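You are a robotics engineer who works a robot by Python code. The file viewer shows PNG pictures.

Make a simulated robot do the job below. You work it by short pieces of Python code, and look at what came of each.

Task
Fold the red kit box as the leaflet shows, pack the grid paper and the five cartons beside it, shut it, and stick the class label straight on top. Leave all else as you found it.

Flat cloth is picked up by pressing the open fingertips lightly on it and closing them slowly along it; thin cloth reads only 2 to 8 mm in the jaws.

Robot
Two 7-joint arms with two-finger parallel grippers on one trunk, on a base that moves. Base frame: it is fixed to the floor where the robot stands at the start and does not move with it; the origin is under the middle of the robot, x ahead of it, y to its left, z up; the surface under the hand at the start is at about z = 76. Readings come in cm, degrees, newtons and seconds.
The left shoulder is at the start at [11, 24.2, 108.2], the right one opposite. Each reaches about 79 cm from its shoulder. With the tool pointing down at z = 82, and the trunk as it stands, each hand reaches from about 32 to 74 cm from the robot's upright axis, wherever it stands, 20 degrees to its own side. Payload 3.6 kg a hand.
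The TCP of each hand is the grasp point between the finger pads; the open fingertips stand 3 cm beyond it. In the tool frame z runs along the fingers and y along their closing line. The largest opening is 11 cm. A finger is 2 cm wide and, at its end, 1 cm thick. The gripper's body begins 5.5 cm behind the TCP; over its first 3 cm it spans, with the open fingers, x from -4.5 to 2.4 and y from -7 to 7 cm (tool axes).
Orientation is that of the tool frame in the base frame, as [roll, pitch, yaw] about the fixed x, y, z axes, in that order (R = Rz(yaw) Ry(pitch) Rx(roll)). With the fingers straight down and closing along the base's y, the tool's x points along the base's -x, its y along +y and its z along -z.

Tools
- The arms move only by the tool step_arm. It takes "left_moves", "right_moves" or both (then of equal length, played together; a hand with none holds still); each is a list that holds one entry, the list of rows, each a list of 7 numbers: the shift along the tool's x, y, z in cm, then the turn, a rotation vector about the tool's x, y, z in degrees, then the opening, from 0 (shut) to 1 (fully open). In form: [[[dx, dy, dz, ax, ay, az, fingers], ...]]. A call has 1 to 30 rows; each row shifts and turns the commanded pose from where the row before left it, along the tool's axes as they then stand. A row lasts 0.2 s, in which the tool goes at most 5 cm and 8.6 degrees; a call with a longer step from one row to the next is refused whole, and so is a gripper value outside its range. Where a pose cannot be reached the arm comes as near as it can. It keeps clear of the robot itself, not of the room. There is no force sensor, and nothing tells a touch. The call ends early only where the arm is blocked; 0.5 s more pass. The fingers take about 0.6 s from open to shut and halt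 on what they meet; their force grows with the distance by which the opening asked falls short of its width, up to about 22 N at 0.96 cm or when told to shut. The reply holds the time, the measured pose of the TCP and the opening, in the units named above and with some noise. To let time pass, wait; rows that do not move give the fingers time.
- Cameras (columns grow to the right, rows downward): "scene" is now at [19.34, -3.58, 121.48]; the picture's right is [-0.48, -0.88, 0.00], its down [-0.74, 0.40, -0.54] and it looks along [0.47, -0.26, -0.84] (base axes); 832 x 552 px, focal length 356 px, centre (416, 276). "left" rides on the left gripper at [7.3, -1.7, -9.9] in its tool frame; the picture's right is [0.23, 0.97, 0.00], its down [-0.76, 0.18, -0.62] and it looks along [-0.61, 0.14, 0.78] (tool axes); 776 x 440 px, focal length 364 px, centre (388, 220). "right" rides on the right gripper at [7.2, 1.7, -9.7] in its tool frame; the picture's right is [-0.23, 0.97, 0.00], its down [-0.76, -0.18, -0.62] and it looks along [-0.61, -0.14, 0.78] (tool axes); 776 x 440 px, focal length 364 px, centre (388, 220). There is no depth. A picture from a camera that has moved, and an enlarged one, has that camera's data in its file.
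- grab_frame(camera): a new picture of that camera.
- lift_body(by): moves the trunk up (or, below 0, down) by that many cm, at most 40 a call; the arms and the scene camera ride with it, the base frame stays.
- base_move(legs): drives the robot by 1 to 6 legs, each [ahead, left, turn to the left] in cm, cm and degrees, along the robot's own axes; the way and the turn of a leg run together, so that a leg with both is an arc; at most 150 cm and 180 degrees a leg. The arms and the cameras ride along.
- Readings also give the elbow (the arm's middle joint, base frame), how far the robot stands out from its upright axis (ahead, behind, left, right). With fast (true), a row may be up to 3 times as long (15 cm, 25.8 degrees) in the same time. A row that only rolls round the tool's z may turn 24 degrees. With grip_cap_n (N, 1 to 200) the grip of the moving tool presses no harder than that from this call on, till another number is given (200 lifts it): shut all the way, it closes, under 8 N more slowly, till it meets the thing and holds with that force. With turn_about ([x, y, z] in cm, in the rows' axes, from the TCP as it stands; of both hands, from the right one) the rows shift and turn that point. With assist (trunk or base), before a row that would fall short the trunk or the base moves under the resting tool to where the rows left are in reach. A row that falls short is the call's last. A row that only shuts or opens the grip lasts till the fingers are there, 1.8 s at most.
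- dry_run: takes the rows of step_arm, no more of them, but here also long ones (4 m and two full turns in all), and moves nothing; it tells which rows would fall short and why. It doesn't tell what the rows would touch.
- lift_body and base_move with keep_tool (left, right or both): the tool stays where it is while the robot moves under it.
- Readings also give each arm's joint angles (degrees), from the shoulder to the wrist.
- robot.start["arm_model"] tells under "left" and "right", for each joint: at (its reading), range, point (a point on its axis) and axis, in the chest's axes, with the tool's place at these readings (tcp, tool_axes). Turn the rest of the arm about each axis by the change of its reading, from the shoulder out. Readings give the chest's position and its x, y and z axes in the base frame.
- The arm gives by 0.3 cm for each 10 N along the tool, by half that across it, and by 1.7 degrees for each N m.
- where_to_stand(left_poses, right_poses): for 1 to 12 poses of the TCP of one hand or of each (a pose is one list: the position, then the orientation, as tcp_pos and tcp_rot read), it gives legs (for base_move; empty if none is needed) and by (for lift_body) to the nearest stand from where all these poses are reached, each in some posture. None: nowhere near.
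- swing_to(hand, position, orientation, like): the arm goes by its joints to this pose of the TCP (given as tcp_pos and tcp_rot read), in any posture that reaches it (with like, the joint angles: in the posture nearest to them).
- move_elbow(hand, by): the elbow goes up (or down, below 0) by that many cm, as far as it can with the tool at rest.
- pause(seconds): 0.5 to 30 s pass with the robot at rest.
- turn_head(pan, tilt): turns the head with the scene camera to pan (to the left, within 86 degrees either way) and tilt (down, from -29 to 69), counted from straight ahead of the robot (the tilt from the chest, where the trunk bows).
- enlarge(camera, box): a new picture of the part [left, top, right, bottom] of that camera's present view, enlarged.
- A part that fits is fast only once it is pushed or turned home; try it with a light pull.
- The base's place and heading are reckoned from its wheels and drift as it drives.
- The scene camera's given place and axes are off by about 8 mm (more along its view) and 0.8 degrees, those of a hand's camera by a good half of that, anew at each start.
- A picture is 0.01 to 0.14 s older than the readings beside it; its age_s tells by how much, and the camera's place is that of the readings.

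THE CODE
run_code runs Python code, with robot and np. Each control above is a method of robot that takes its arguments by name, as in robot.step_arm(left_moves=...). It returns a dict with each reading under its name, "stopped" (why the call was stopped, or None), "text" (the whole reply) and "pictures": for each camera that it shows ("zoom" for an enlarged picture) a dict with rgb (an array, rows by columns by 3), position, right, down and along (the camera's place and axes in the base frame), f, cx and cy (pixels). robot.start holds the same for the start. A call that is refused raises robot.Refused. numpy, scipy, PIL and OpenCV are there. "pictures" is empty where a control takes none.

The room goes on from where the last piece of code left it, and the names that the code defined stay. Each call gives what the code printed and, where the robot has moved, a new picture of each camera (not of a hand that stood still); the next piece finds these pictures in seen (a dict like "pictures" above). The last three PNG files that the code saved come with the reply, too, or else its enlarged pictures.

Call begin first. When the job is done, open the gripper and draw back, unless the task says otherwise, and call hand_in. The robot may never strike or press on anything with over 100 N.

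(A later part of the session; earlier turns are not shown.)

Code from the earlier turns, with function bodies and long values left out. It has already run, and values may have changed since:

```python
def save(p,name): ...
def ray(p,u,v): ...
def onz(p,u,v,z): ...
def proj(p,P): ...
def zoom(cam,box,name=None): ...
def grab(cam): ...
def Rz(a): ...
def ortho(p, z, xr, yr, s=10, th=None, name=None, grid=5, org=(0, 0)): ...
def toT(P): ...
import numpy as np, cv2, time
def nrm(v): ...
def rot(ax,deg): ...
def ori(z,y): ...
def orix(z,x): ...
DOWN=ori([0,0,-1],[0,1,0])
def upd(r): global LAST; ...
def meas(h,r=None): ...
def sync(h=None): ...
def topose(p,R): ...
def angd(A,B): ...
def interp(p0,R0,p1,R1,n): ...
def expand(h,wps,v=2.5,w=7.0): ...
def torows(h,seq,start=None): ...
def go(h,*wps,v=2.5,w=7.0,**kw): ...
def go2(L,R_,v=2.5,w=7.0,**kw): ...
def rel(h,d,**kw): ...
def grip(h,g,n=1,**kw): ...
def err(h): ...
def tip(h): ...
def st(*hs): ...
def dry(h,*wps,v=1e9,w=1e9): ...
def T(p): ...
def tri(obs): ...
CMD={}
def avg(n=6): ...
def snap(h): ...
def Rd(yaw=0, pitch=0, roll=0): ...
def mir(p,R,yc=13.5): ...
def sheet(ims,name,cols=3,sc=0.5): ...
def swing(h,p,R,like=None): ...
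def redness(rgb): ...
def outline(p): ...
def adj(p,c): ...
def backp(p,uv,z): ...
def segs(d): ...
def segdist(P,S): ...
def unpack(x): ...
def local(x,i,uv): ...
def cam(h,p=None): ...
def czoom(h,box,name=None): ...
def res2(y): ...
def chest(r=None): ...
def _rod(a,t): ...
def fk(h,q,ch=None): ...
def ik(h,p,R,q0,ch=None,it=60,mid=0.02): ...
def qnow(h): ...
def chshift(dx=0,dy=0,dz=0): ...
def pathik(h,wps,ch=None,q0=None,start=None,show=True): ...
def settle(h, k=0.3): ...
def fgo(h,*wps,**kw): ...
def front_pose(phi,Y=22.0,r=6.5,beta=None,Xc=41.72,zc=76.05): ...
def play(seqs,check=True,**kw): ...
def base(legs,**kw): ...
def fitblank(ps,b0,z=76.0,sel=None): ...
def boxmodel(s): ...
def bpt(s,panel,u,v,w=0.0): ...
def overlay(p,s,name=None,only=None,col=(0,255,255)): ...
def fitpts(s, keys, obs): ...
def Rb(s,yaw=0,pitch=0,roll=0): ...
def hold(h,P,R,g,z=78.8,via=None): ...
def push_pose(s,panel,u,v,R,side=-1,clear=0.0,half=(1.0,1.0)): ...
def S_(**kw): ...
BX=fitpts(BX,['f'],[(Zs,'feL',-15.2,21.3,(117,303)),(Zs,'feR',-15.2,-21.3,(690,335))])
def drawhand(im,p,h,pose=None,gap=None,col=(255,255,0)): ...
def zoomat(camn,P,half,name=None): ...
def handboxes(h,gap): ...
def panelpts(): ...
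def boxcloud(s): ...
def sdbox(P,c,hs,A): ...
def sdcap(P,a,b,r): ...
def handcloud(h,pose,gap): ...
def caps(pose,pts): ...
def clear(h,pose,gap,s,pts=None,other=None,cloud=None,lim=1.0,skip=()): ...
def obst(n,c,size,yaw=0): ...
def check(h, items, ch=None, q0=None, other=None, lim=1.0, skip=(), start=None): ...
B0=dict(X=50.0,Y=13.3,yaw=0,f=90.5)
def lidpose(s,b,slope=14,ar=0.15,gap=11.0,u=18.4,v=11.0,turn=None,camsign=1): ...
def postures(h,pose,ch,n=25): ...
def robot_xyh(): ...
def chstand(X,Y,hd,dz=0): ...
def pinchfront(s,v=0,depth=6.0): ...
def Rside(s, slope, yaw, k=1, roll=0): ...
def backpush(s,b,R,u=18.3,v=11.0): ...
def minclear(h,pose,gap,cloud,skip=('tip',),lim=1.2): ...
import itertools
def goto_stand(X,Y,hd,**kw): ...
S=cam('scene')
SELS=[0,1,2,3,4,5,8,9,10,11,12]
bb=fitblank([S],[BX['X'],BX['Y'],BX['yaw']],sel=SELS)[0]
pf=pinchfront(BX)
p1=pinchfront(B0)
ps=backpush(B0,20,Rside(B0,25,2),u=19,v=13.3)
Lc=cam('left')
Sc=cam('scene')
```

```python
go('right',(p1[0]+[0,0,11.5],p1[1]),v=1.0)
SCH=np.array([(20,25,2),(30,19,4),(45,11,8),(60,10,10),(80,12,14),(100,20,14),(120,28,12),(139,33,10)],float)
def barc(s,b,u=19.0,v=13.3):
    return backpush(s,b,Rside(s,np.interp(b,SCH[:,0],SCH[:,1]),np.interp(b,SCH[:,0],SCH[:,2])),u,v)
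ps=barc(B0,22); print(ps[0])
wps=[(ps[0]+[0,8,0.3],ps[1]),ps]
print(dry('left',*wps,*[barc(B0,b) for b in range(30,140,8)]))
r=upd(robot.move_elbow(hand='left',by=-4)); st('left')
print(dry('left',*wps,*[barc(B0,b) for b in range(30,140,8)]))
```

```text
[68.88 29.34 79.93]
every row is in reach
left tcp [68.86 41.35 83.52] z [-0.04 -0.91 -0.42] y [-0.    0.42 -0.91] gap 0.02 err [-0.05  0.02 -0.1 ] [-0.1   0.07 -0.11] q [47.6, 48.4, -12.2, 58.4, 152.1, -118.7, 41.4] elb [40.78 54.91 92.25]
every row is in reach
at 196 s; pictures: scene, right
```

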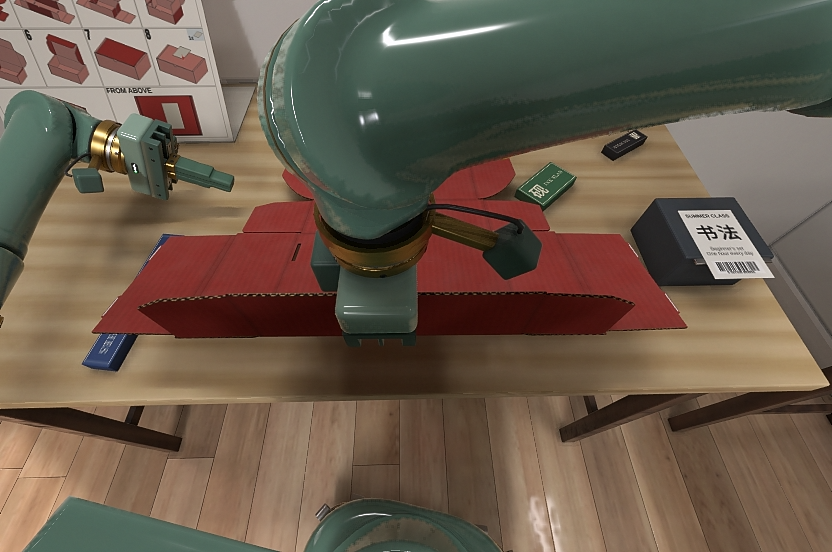

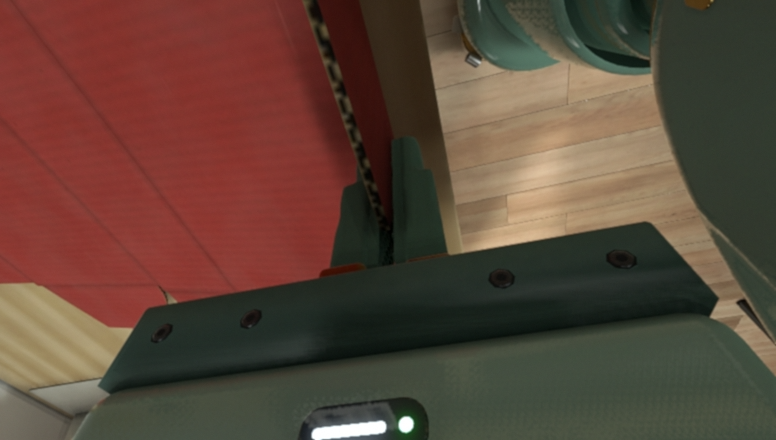

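```python
fgo('left',wps[0],v=1.5); st('left')
Lc=cam('left'); Zl=czoom('left',[200,0,520,181],'z0.png')
```

```text
left tcp [68.73 37.36 80.44] z [-0.04 -0.91 -0.41] y [-0.    0.41 -0.91] gap 0.02 err [-0.1   0.01  0.15] [0.07 0.15 0.15] q [45.2, 43.4, -12.1, 59.8, 146.2, -112.7, 37.6] elb [40.72 52.86 90.17]
at 198 s; pictures: scene, left, z0.png
```

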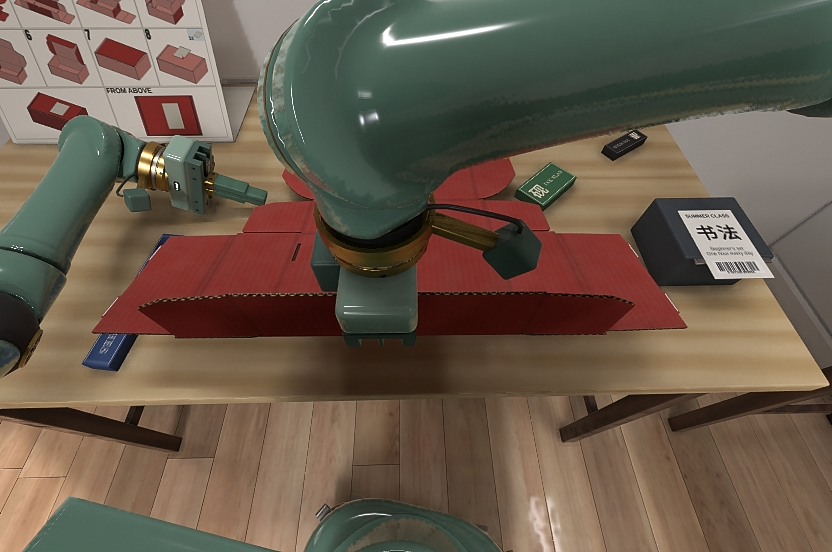

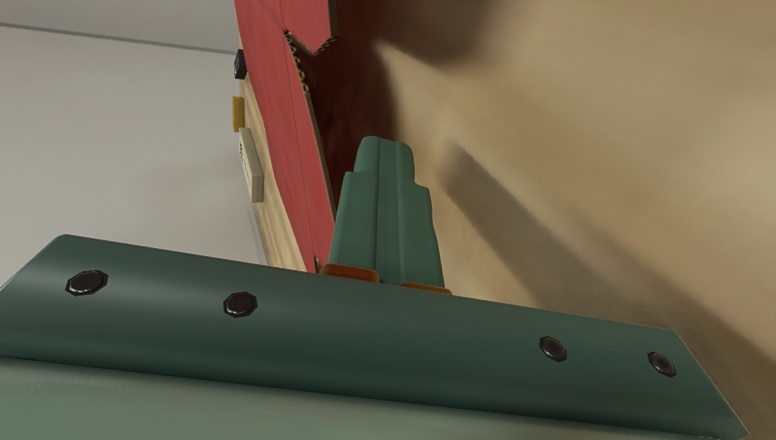

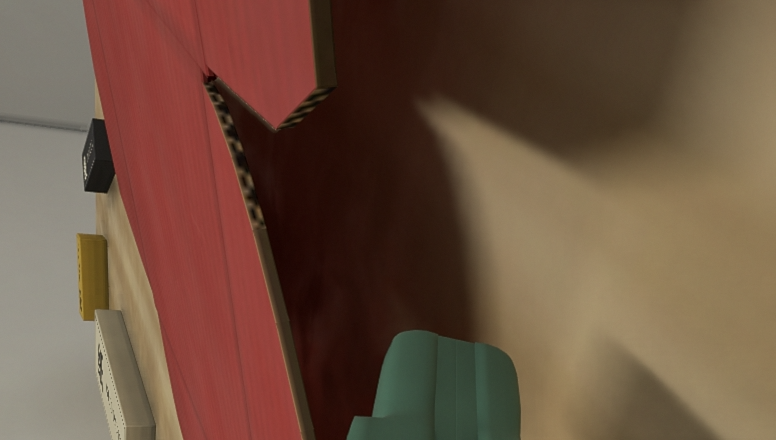

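```python
go('left',ps,v=1.0)
go('right',(p1[0]+[0,0,0.1],p1[1]),v=0.8); st()
grip('right',0.3); go('right',(p1[0]+[0,0,9],p1[1]))
fgo('right',([46,-6,95],Rd(40)),v=3)
Zs=czoom('scene',[140,80,660,425]); overlay(Zs,dict(B0,pitch=-5,dz=0.76,b=5),'z0.png');
```

```text
left tcp [68.83 29.44 79.83] z [-0.04 -0.91 -0.41] y [-0.    0.41 -0.91] gap 0.02 err [-0.04  0.1  -0.1 ] [0.2  0.21 0.11] q [44.1, 37.2, -14.4, 68.1, 136.5, -102.0, 39.4] elb [40.46 50.27 88.03]
right tcp [41.46 13.48 81.75] z [ 0.    0.01 -1.  ] y [-1.    0.01 -0.  ] gap 0.3 err [0.11 0.18 0.2 ] [ 0.3 -0.5 -0.6] q [103.1, -1.7, -103.4, 108.9, 111.9, -92.6, 37.2] elb [ 42.98 -14.85 106.82]
at 207 s; pictures: scene, right, left, z0.png
```

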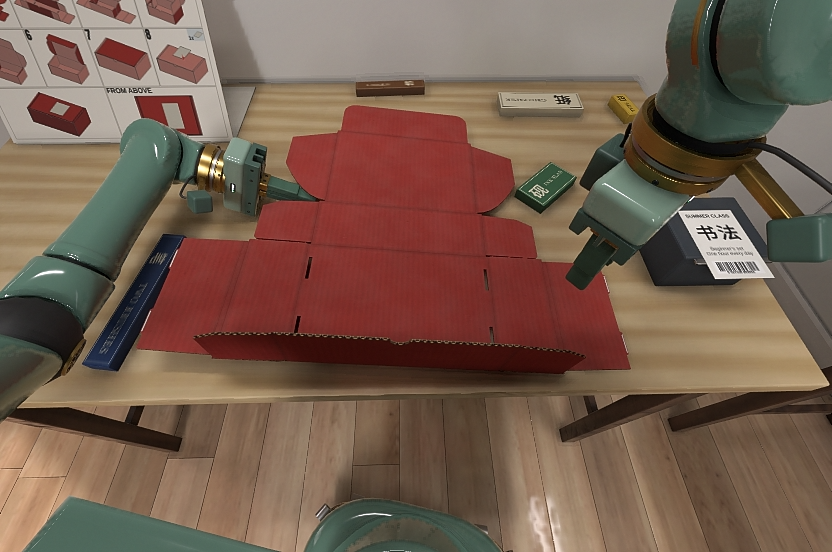

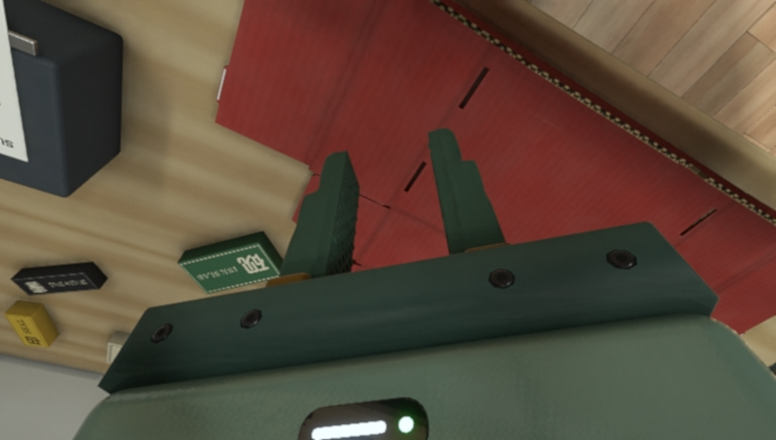

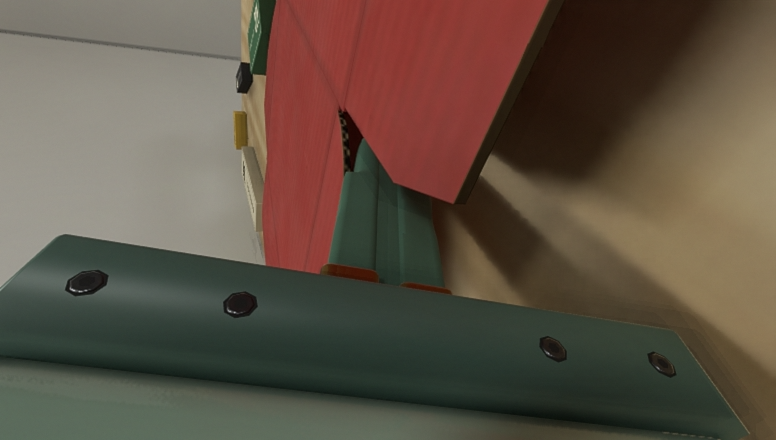

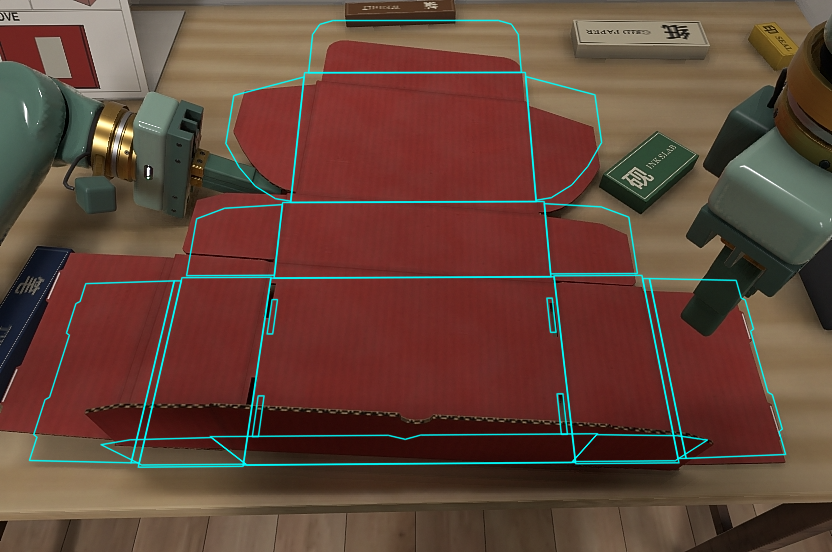

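```python
Rh=Rd(0,12); hp=np.array([53.0,12.3,79.4])
fgo('right',(hp+[0,-3,12],Rh,1.0),v=3); fgo('right',(hp+[0,0,5],Rh))
go('right',(hp+[0,0,0.3],Rh),v=0.5)
for dz in (0,-0.25,-0.5):
    go('right',(hp+[0,0,dz],Rh)); print(meas('right')[0],*err('right'))
upd(robot.turn_head(pan=12,tilt=55))
Zs=czoom('scene',[140,80,660,425]); overlay(Zs,dict(B0,b=24),'z0.png'); st('left')
```

```text
[53.22 12.31 79.55] [0.22 0.01 0.15] [ 0.2  -0.5  -0.06]
[53.31 12.33 79.48] [0.31 0.03 0.33] [ 0.19 -0.6  -0.26]
[53.32 12.41 79.43] [0.32 0.11 0.53] [-0.  -0.9 -0.3]
left tcp [68.66 29.52 79.71] z [-0.04 -0.91 -0.41] y [-0.    0.41 -0.91] gap 0.02 err [-0.21  0.18 -0.22] [ 0.3  0.2 -0.1] q [43.9, 36.5, -13.1, 68.0, 135.9, -103.4, 40.1] elb [40.69 49.59 87.66]
at 215 s; pictures: scene, right, z0.png
```

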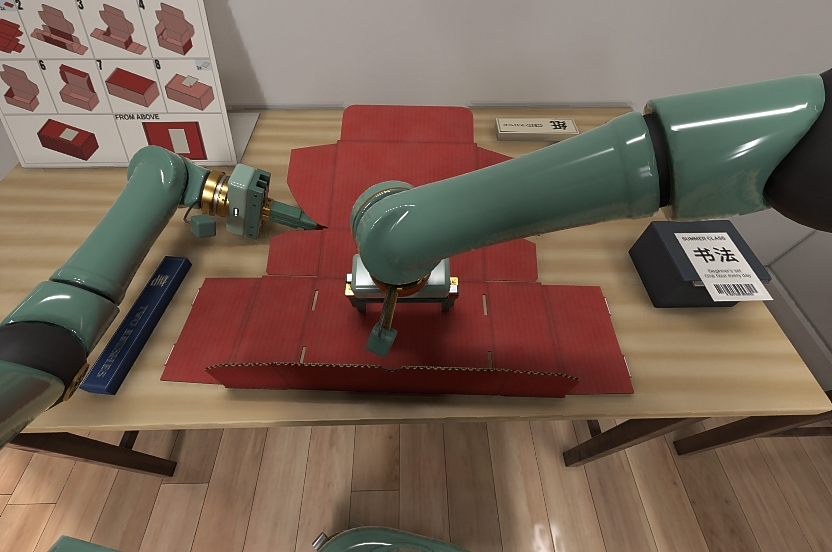

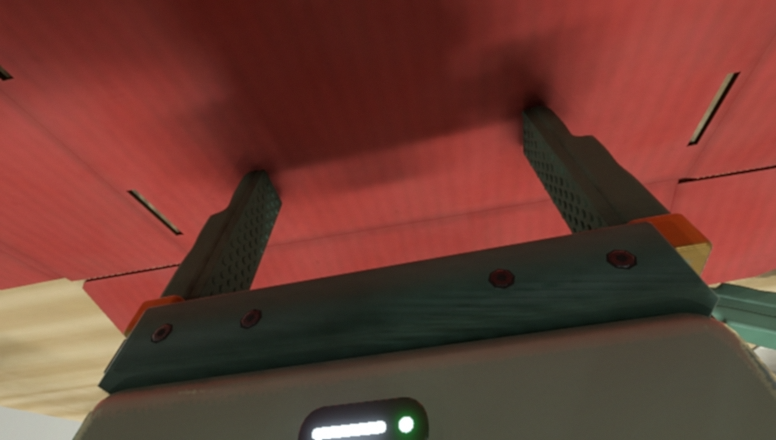

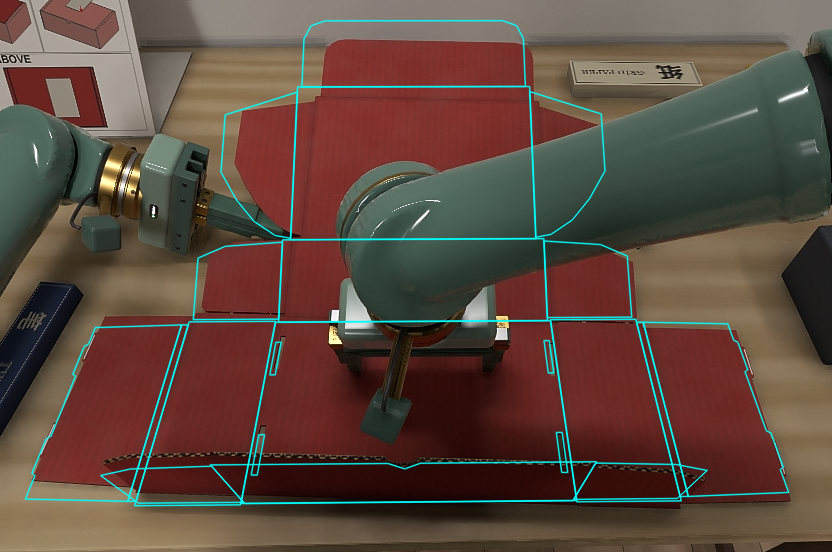

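```python
SIDE=[0,1,2,3,4]
bb=fitblank([Zs],[50.3,13.0,-1.5],sel=SIDE); print(bb); bb=bb[0]
BX=dict(B0,X=bb[0],Y=bb[1],yaw=bb[2],b=22)
print(barc(BX,22)[0],CMD['left'][0])
go('right',(hp+[0,0,-0.6],Rh))
go('left',*[barc(BX,b) for b in range(28,61,4)]); st()
Zs=czoom('scene',[140,60,660,405]); overlay(Zs,dict(BX,b=60),'z0.png');
```

```text
(array([50.36, 13.08, -2.02]), np.int64(121), np.float64(0.095))
[69.79 28.45 79.93] [68.88 29.34 79.93]
left tcp [66.4  28.84 84.22] z [-0.21 -0.96 -0.19] y [ 0.01  0.19 -0.98] gap 0.02 err [-0.17  0.11 -0.6 ] [ 0.83 -0.41 -0.31] q [46.2, 36.6, -14.5, 65.3, 156.6, -115.8, 42.9] elb [41.46 49.44 88.18]
right tcp [53.34 12.35 79.65] z [ 0.22  0.01 -0.97] y [0.01 1.   0.02] gap 10.98 err [0.34 0.05 0.85] [ 0.87 -0.91 -0.61] q [111.9, -5.4, -116.6, 93.0, 102.2, -71.8, 110.2] elb [ 43.   -13.02 111.05]
at 218 s; pictures: scene, left, z0.png
```

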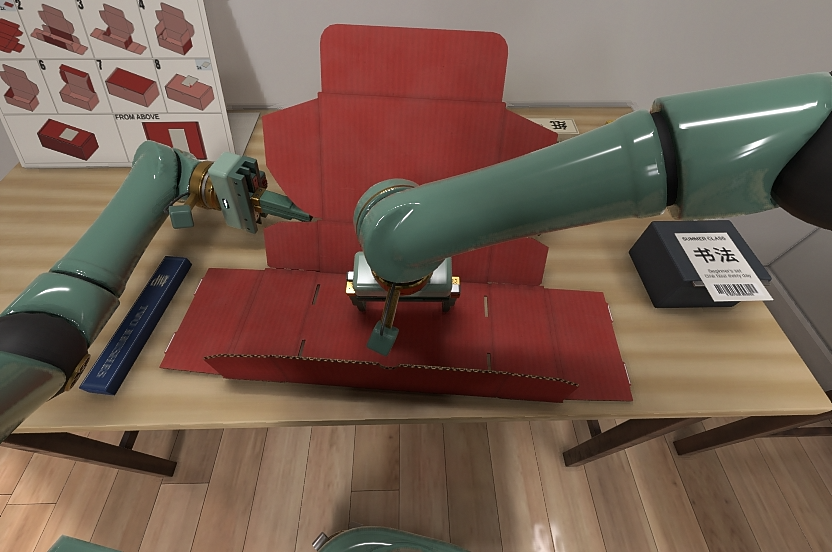

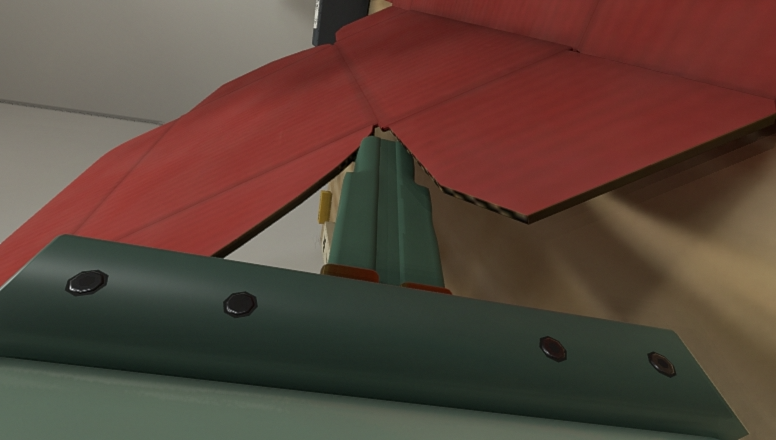

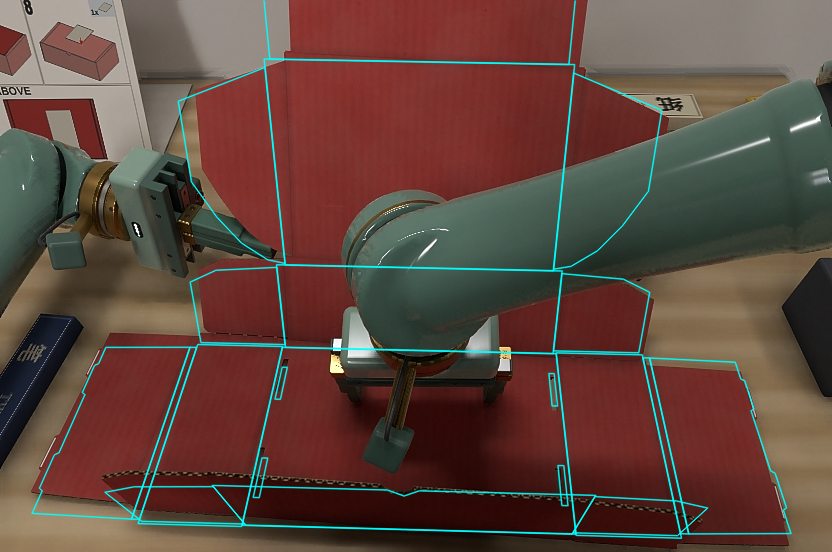

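```python
Zl=czoom('left',[280,90,500,215],'z0.png'); Lc=cam('left')
Z2=czoom('scene',[230,160,370,253],'z1.png')
obs=[(Zs,'iL',8.2,30.53,(110,333)),(Zs,'iL',-8.2,30.53,(32,492)),(Zs,'iR',-8.2,-30.53,(787,545)),(Zs,'iR',8.2,-30.53,(737,370)),
(Zs,'lid',33.9,12.25,(285,51)),(Zs,'lid',33.9,-12.25,(587,67)),(Zs,'dL',30.7,19.65,(196,94)),(Zs,'beL',15.2,21.3,(198,278)),(Zs,'feL',-15.2,21.3,(101,477)),
(Lc,'beL',15.2,21.3,(528,217)),(Lc,'b',17.05,13.05,(381,127)),(Lc,'base',8.7,13.2,(573,49))]
B1=fitpts(dict(BX,b=55),['X','Y','yaw','roll','pitch','dz','b','lid','dL','beL'],obs)
Rw,tw=boxmodel(B1)[1]['b']; print('tip in wall frame',(tip('left')-tw)@Rw)
```

```text
{'X': 50.56, 'Y': 12.98, 'yaw': -3.87, 'roll': 1.26, 'pitch': -0.21, 'dz': 0.27, 'b': 58.11, 'lid': -2.42, 'dL': 2.26, 'beL': -0.66} res [-0.5 -1.2 -1.7  3.   2.1 -0.   2.5  1.2  0.3 -1.1  0.4  0.1  1.1 -6.4 -0.1 -9.4  3.4 -0.1  2.  -1.   0.3 -0.2  3.6  1.4]
tip in wall frame [17.53 14.13 -1.14]
at 218 s; pictures: z0.png, z1.png
```

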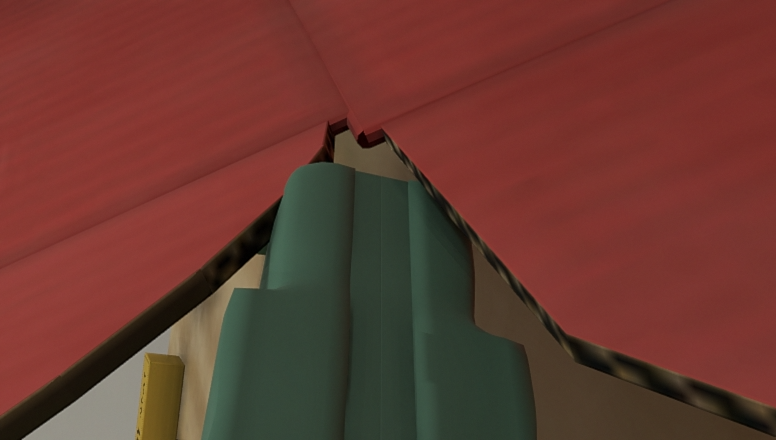

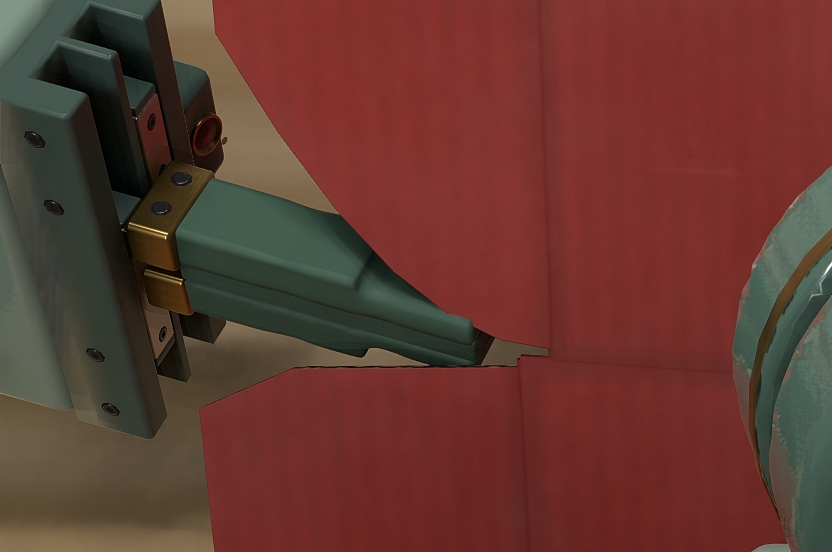

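```python
BX=dict(B0,X=50.56,Y=12.98,yaw=-3.87,b=55)
Rw2,tw2=boxmodel(BX)[1]['b']; Rl=CMD['left'][1]
tgt=Rw2@np.array([17.5,14.1,-1.14])+tw2-3*Rl[:,2]; print(tgt,CMD['left'][0],meas('left')[0])
go('left',(tgt,Rl),v=0.4); st()
Zs=czoom('scene',[140,60,660,405]); bb=fitblank([Zs],[BX['X'],BX['Y'],BX['yaw']],sel=SIDE); print(bb); bb=bb[0]
BX.update(X=bb[0],Y=bb[1],yaw=bb[2]); overlay(Zs,BX,'z0.png');
```

```text
[66.77 28.95 83.2 ] [66.57 28.73 84.82] [66.4  28.84 84.22]
left tcp [66.64 29.2  83.08] z [-0.2  -0.96 -0.17] y [ 0.01  0.17 -0.98] gap 0.02 err [-0.13  0.26 -0.12] [-0.17 -0.3   0.02] q [46.9, 35.7, -14.7, 61.6, 157.2, -117.2, 41.0] elb [41.66 49.15 88.16]
right tcp [53.42 12.47 79.38] z [ 0.22 -0.   -0.98] y [ 0.01  1.   -0.  ] gap 10.98 err [0.42 0.17 0.58] [-0.  -0.8 -0.4] q [111.8, -6.1, -116.9, 92.5, 102.5, -72.3, 110.1] elb [ 42.83 -12.69 110.86]
(array([50.5 , 13.16, -4.07]), np.int64(123), np.float64(0.089))
at 219 s; pictures: scene, left, z0.png
```

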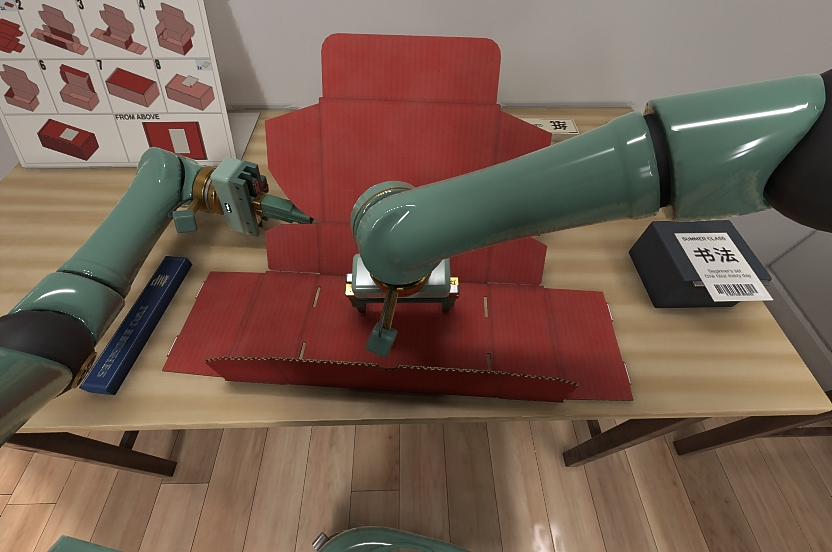

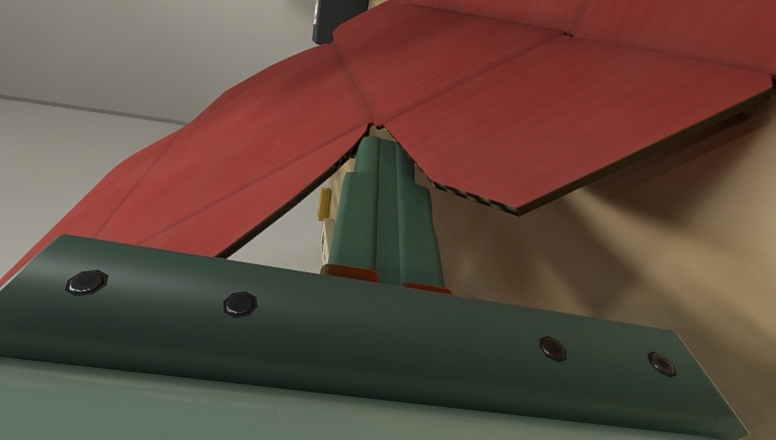

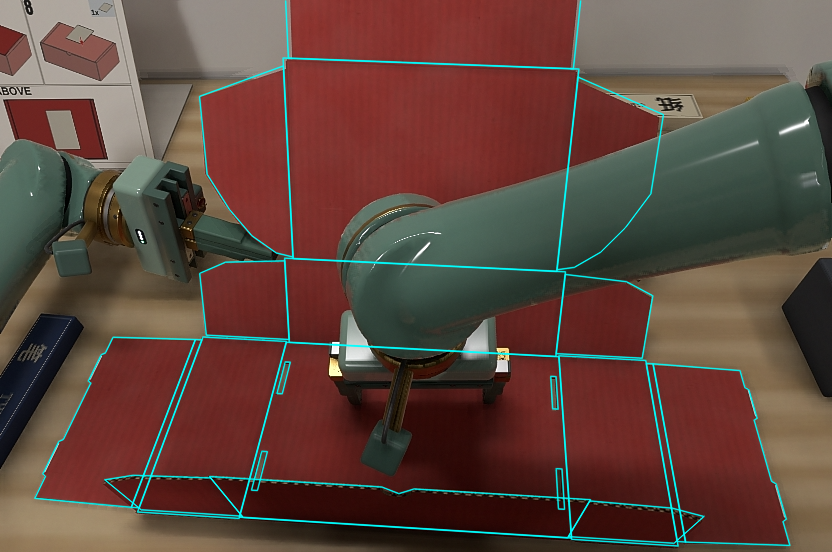

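```python
TIPC=np.array([[a,b,3.0] for a in (-0.95,0.95) for b in (-0.9,0.9)])
def rollpath(panel,start,steps,side=-1,corners=TIPC,w=None):
    # start=(state,pose); steps=[(state,R)]: keeps the touching corner fixed on the panel
    s,(p,R)=start; Rp,t=boxmodel(s)[1][panel]; L=((corners@R.T+p)-t)@Rp
    w0=(L[:,2]*side).min() if w is None else w; out=[]
    for s,R in steps:
        Rp,t=boxmodel(s)[1][panel]; M=corners@R.T@Rp; i=(M[:,2]*side).argmin()
        c=L[i].copy(); c[2]=w0*side; L=M-M[i]+c
        out.append((Rp@c+t-R@corners[i],R))
    return out,L
def Rarc(s,b): return Rside(s,np.interp(b,SCH[:,0],SCH[:,1]),np.interp(b,SCH[:,0],SCH[:,2]))
bs=list(range(58,99,4))
path,L=rollpath('b',(BX,CMD['left']),[(dict(BX,b=b),Rarc(BX,b)) for b in bs]); print(L)
oth=('right',meas('right'),11,fk('right',qnow('right'))[2])
check('right',[(b,meas('right'),11,dict(BX,b=b)) for b in (90,98,102)],lim=2)
go('left',*path[:6]); st()
Zs=czoom('scene',[140,60,660,405]); overlay(Zs,dict(BX,b=bs[5]),'z0.png');
```

```text
[[17.27 13.44 -1.92]
 [15.6  14.05 -1.68]
 [17.68 13.85 -0.1 ]
 [16.   14.45  0.13]]
90 [53.4 12.5 79.4] ik 0.0 mg 22 [  97   -1 -102   92   97  -92  113] elb [ 43 -15 104] {'tip+:base': 0.03, 'tip-:base': 0.03, 'cam:f': 1.66, 'tip+:table': 0.23}
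98 [53.4 12.5 79.4] ik 0.0 mg 22 [  96   -1 -100   92   96  -94  113] elb [ 43 -15 103] {'tip+:base': 0.03, 'tip-:base': 0.03, 'motor:lid': 0.97, 'motor:b': 1.74, 'cam:f': 1.66, 'wrist:lid': 1.8, 'tip+:table': 0.23}
102 [53.4 12.5 79.4] ik 0.0 mg 22 [ 95  -1 -99  92  96 -96 114] elb [ 42 -15 103] {'tip+:base': 0.03, 'tip-:base': 0.03, 'motor:lid': 0.3, 'motor:b': 1.49, 'house:lid': 1.89, 'flange:lid': 1.06, 'cam:f': 1.66, 'wrist:lid': 0.18, 'fore:lid': 0.58, 'tip+:table': 0.23}
left tcp [63.87 29.09 84.79] z [-0.29 -0.93 -0.21] y [ 0.02  0.21 -0.98] gap 0.02 err [0.15 0.06 0.12] [ 0.19 -0.34  0.08] q [44.7, 39.6, -16.8, 70.1, 161.0, -118.8, 46.0] elb [40.61 51.16 88.63]
right tcp [53.17 12.44 79.4 ] z [ 0.21  0.   -0.98] y [0. 1. 0.] gap 10.98 err [0.17 0.14 0.6 ] [ 0.  -0.3 -0. ] q [111.8, -6.0, -116.7, 92.5, 103.0, -72.4, 109.5] elb [ 43.21 -12.62 111.07]
at 220 s; pictures: scene, left, z0.png
```

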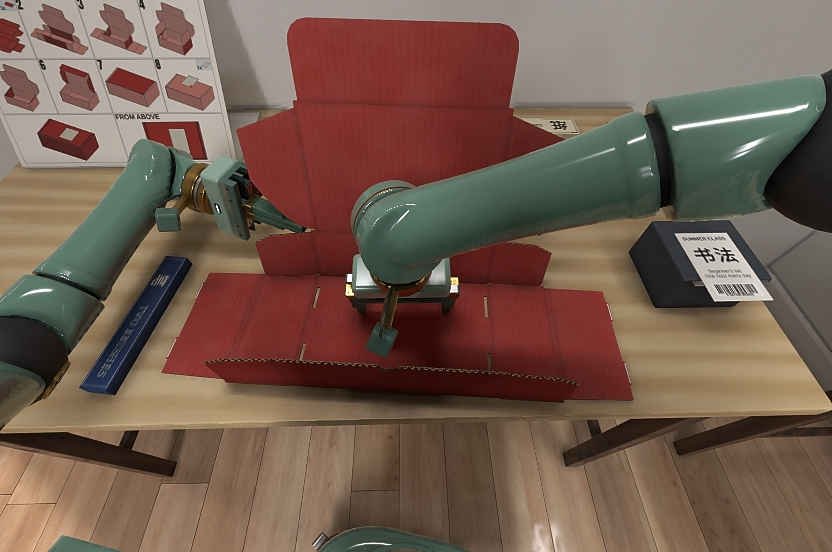

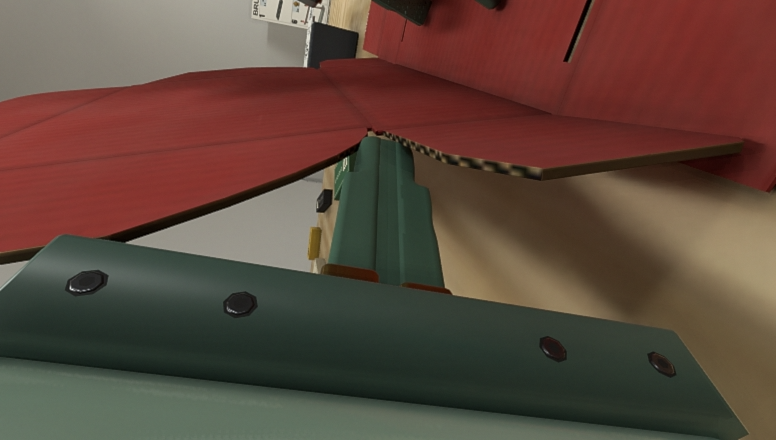

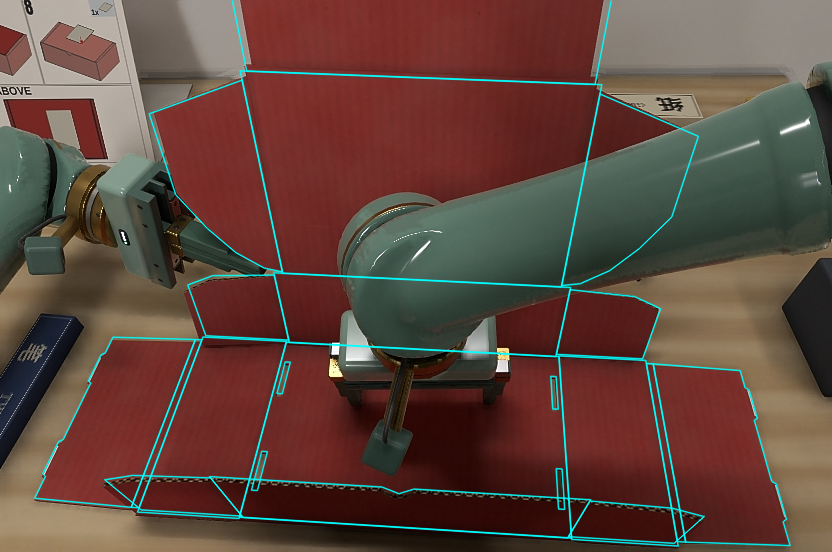

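```python
go('left',*path[6:]); st('left')
Zl=czoom('left',[200,40,560,244],'z0.png')
go('left',*path[::-1][1:])
Rl=Rside(BX,12,12)
go('left',backpush(BX,50,Rl,u=17.5,v=14.5))
Zs=czoom('scene',[140,10,660,355]); bb=fitblank([Zs],[BX['X'],BX['Y'],BX['yaw']],sel=SIDE); print(bb); bb=bb[0]
BX.update(X=bb[0],Y=bb[1],yaw=bb[2]); overlay(Zs,dict(BX,b=58),'z1.png');
```

```text
left tcp [60.85 29.15 85.  ] z [-0.29 -0.9  -0.33] y [ 0.03  0.33 -0.94] gap 0.02 err [ 0.02 -0.01 -0.1 ] [-0.18 -0.39  0.23] q [38.9, 44.3, -15.4, 83.5, 154.6, -112.0, 49.6] elb [38.65 53.59 88.71]
(array([50.41, 13.16, -3.92]), np.int64(82), np.float64(0.07))
at 225 s; pictures: scene, left, z0.png, z1.png
```

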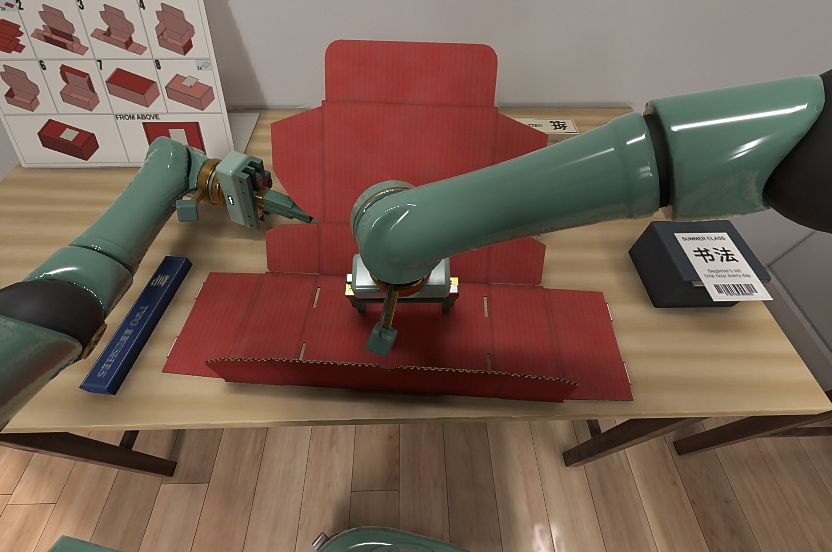

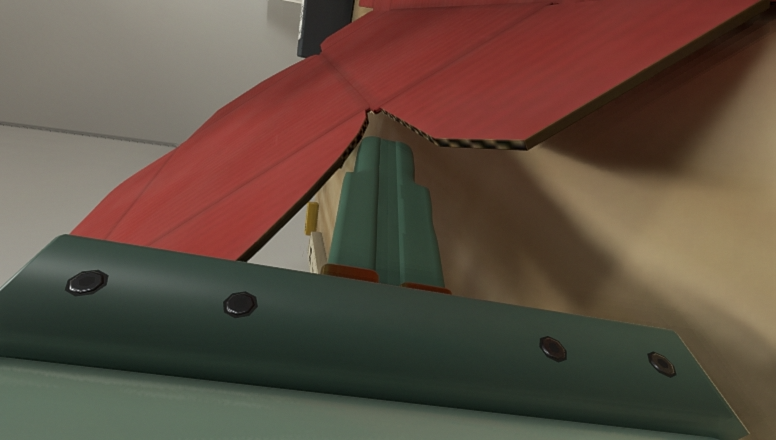

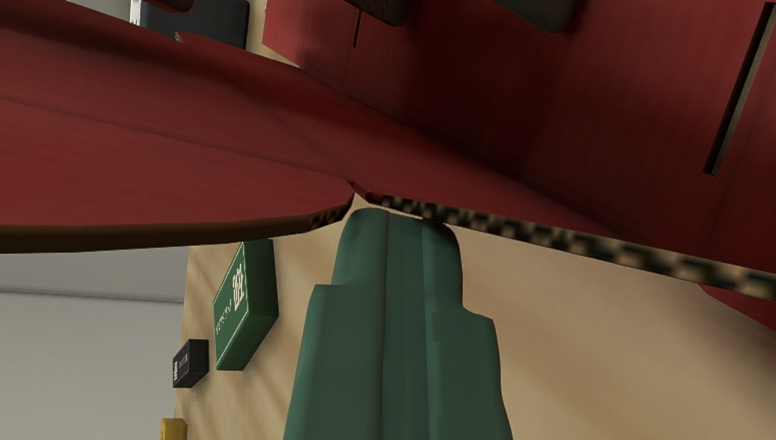

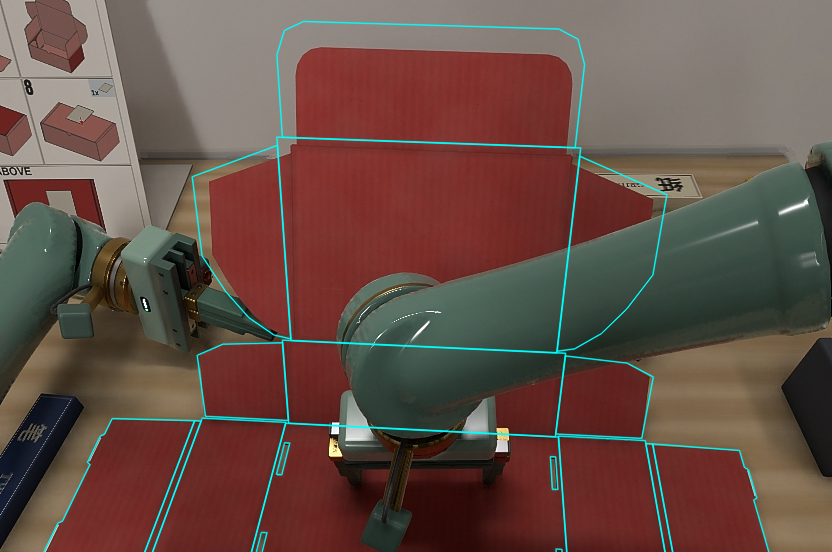

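```python
Lc=cam('left')
obs=[(Zs,'lid',33.9,12.25,(290,145)),(Zs,'lid',33.9,-12.25,(574,153)),(Zs,'dL',30.7,19.65,(209,181)),(Zs,'beL',15.2,21.3,(200,355)),(Zs,'beR',15.2,-21.3,(650,376)),(Zs,'tuck',41.8,9.6,(320,47)),
(Lc,'beL',15.2,21.3,(525,146)),(Lc,'b',17.05,13.05,(378,111))]
BX=fitpts(BX,['b','lid','tuck','dL','beL'],obs)
go('right',(hp+[0,0,3],Rh),v=1.0)
hp2=bpt(BX,'base',0,-25.3)
fgo('right',([50,5,92],Rd(30,5)),v=3)
hold('right',hp2,Rb(BX,90),1.0,z=78.6,via=[([49,-10,90],Rb(BX,90))])
Zs=czoom('scene',[140,60,660,405]); bb=fitblank([Zs],[BX['X'],BX['Y'],BX['yaw']],sel=SIDE); print(bb); bb=bb[0]
BX.update(X=bb[0],Y=bb[1],yaw=bb[2]); overlay(Zs,BX,'z1.png');
cl=boxcloud(BX)
for u,v in ((16.8,12.3),(16.8,11.8)):
    best=[]
    for sl,ya,ro in itertools.product((6,10,15,20),(8,16,24),(-30,-15,0,15)):
        ps=backpush(BX,BX['b'],Rside(BX,sl,ya,1,ro),u=u,v=v); m=minclear('left',ps,0,cl)
        best.append((round(m-0.005*abs(ro)-0.01*ya,2),round(m,2),sl,ya,ro))
    print(u,v,[tuple(float(a) for a in x[1:]) for x in sorted(best)[::-1][:6]])
```

```text
{'b': 50.62, 'lid': -1.0, 'tuck': -6.63, 'dL': -1.75, 'beL': 2.24} res [-0.2 -1.5 -0.9  0.7  0.2 -0.7 -0.3 -1.   0.6 -1.3  1.6 -0.7  5.9 -1.7 -3.7  2.5]
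hold right [ 48.74 -12.07  79.31] [0.06 0.02 0.71] [ 0.1  -0.01  0.02]
(array([50.31, 13.26, -3.99]), np.int64(112), np.float64(0.067))
16.8 12.3 [(0.7, 10.0, 8.0, 15.0), (0.44, 15.0, 8.0, 15.0), (0.23, 6.0, 8.0, 0.0), (0.02, 10.0, 8.0, 0.0), (0.09, 6.0, 8.0, -15.0), (0.06, 6.0, 8.0, 15.0)]
16.8 11.8 [(0.47, 10.0, 8.0, 15.0), (0.14, 15.0, 8.0, 15.0), (0.06, 6.0, 8.0, 15.0), (-0.12, 6.0, 8.0, 0.0), (-0.14, 6.0, 8.0, -15.0), (-0.23, 10.0, 8.0, 0.0)]
at 232 s; pictures: scene, right, z1.png
```

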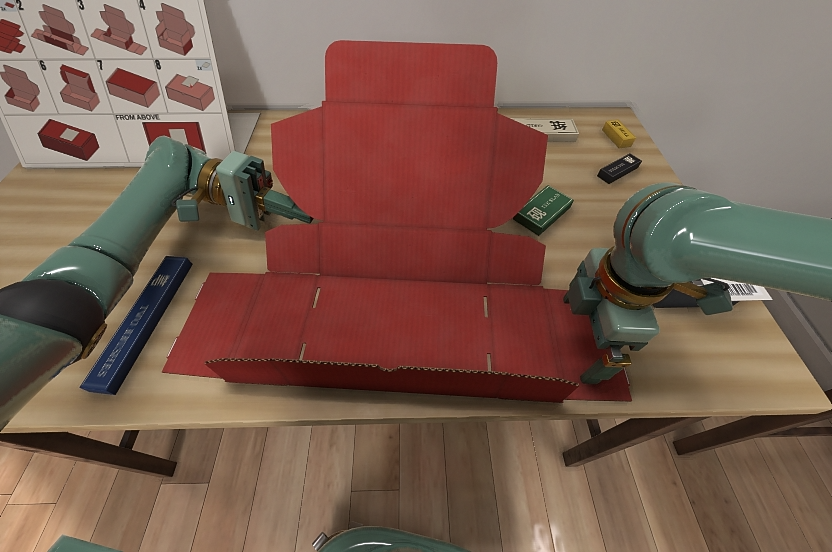

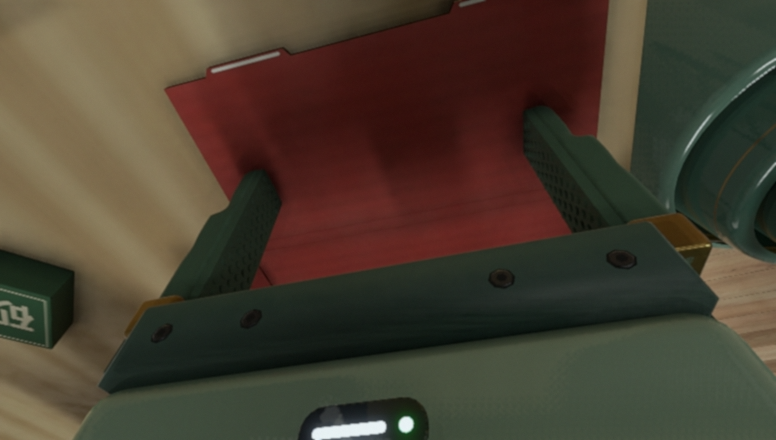

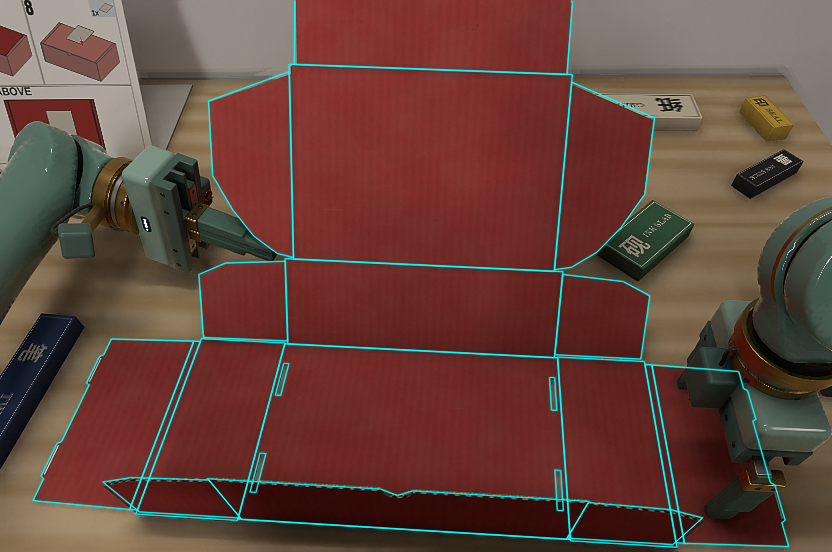

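```python
SCH2=np.array([(40,12,6,12),(50,10,8,12),(65,10,10,5),(80,12,14,0),(100,20,14,0),(120,28,12,0),(145,34,10,0)],float)
def Rarc2(s,b): return Rside(s,np.interp(b,SCH2[:,0],SCH2[:,1]),np.interp(b,SCH2[:,0],SCH2[:,2]),1,np.interp(b,SCH2[:,0],SCH2[:,3]))
go('right',([CMD['right'][0][0],CMD['right'][0][1],78.35],None))
s0=dict(BX,b=46,lid=0,tuck=0,dL=0,beL=0)
pa=backpush(s0,46,Rarc2(s0,46),u=18.2,v=14.3); pb=backpush(s0,46,Rarc2(s0,46),u=18.2,v=11.9)
bs=list(range(50,143,4))
path,L=rollpath('b',(s0,pb),[(dict(s0,b=b),Rarc2(s0,b)) for b in bs]); print(L)
oth=('right',meas('right'),11,fk('right',qnow('right'))[2])
check('left',[(b,p,0,dict(s0,b=b)) for b,p in list(zip(bs,path))[::3]],other=oth,lim=0.6)
go('left',pa,v=0.8); go('left',pb,v=0.8)
Zl=czoom('left',[200,40,560,244],'z0.png')
go('left',*path[:14]); st(); print(bs[13])
Zs=czoom('scene',[140,60,660,405]); overlay(Zs,dict(s0,b=bs[13]),'z1.png');
```

```text
[[15.55 11.18 -2.45]
 [14.63 12.18 -1.27]
 [17.13 11.42 -1.42]
 [16.21 12.42 -0.24]]
50 [67.6 26.9 82.9] ik 0.0 mg 13 [  49   29   -9   59  151 -121   32] elb [43 46 87] {'tip-:dL': 0.07, 'tip-:lid': 0.01, 'fin-:dL': -0.3, 'rail:dL': -0.18}
62 [66.1 27.  83.9] ik 0.0 mg 11 [  46   31   -9   65  153 -120   41] elb [42 47 87] {'tip+:dL': 0.58, 'tip+:lid': 0.6, 'tip+:b': 0.58, 'tip-:dL': 0.1, 'tip-:lid': 0.04, 'tip-:b': 0.52, 'fin-:dL': 0.07, 'rail:dL': -0.67}
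74 [64.4 27.1 84.6] ik 0.0 mg 9 [  44   33  -11   70  155 -121   48] elb [41 48 87] {'tip+:dL': 0.37, 'tip+:lid': 0.36, 'tip+:beL': 0.59, 'tip+:b': 0.34, 'tip-:dL': 0.12, 'tip-:lid': 0.09, 'tip-:b': 0.33, 'fin-:dL': 0.44, 'rail:dL': -0.57}
86 [62.5 27.2 85.1] ik 0.0 mg 9 [  42   36  -12   77  155 -119   53] elb [40 50 87] {'tip+:dL': 0.17, 'tip+:lid': 0.14, 'tip+:beL': 0.32, 'tip+:b': 0.16, 'tip-:dL': 0.13, 'tip-:lid': 0.13, 'tip-:beL': 0.52, 'tip-:b': 0.16, 'rail:dL': 0.39}
98 [60.8 27.2 85.4] ik 0.0 mg 13 [  39   39  -12   85  151 -115   55] elb [39 51 87] {'tip+:dL': 0.23, 'tip+:lid': 0.19, 'tip+:beL': 0.24, 'tip+:b': 0.17, 'tip-:dL': 0.22, 'tip-:lid': 0.2, 'tip-:b': 0.2}
110 [59.2 27.2 85.2] ik 0.0 mg 18 [  36   42  -11   92  146 -111   57] elb [37 53 87] {'tip+:dL': 0.42, 'tip+:lid': 0.35, 'tip+:beL': 0.26, 'tip+:b': 0.18, 'tip-:dL': 0.42, 'tip-:lid': 0.37, 'tip-:b': 0.35}
122 [57.7 27.2 84.7] ik 0.0 mg 23 [  32   44  -11   99  141 -107   59] elb [36 54 88] {'tip+:dL': 0.58, 'tip+:lid': 0.49, 'tip+:beL': 0.28, 'tip+:b': 0.18, 'tip-:lid': 0.51, 'tip-:b': 0.51}
134 [56.4 27.2 83.9] ik 0.0 mg 26 [  29   46  -11  103  138 -104   59] elb [35 55 88] {'tip+:lid': 0.59, 'tip+:beL': 0.31, 'tip+:b': 0.18}
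left tcp [60.53 27.18 85.39] z [-0.28 -0.89 -0.35] y [ 0.03  0.36 -0.93] gap 0.02 err [ 0.26 -0.03  0.05] [-0.26 -0.3   0.43] q [39.1, 43.3, -16.1, 87.2, 150.4, -108.6, 51.7] elb [38.53 53.09 88.43]
right tcp [ 48.76 -11.98  79.25] z [-0.  0. -1.] y [-1.    0.05  0.  ] gap 10.95 err [0.08 0.11 0.9 ] [0.   0.   1.32] q [97.3, 40.9, -100.5, 112.3, 107.1, -93.4, 1.2] elb [ 32.62 -35.38 104.75]
102
at 238 s; pictures: scene, left, z0.png, z1.png
```

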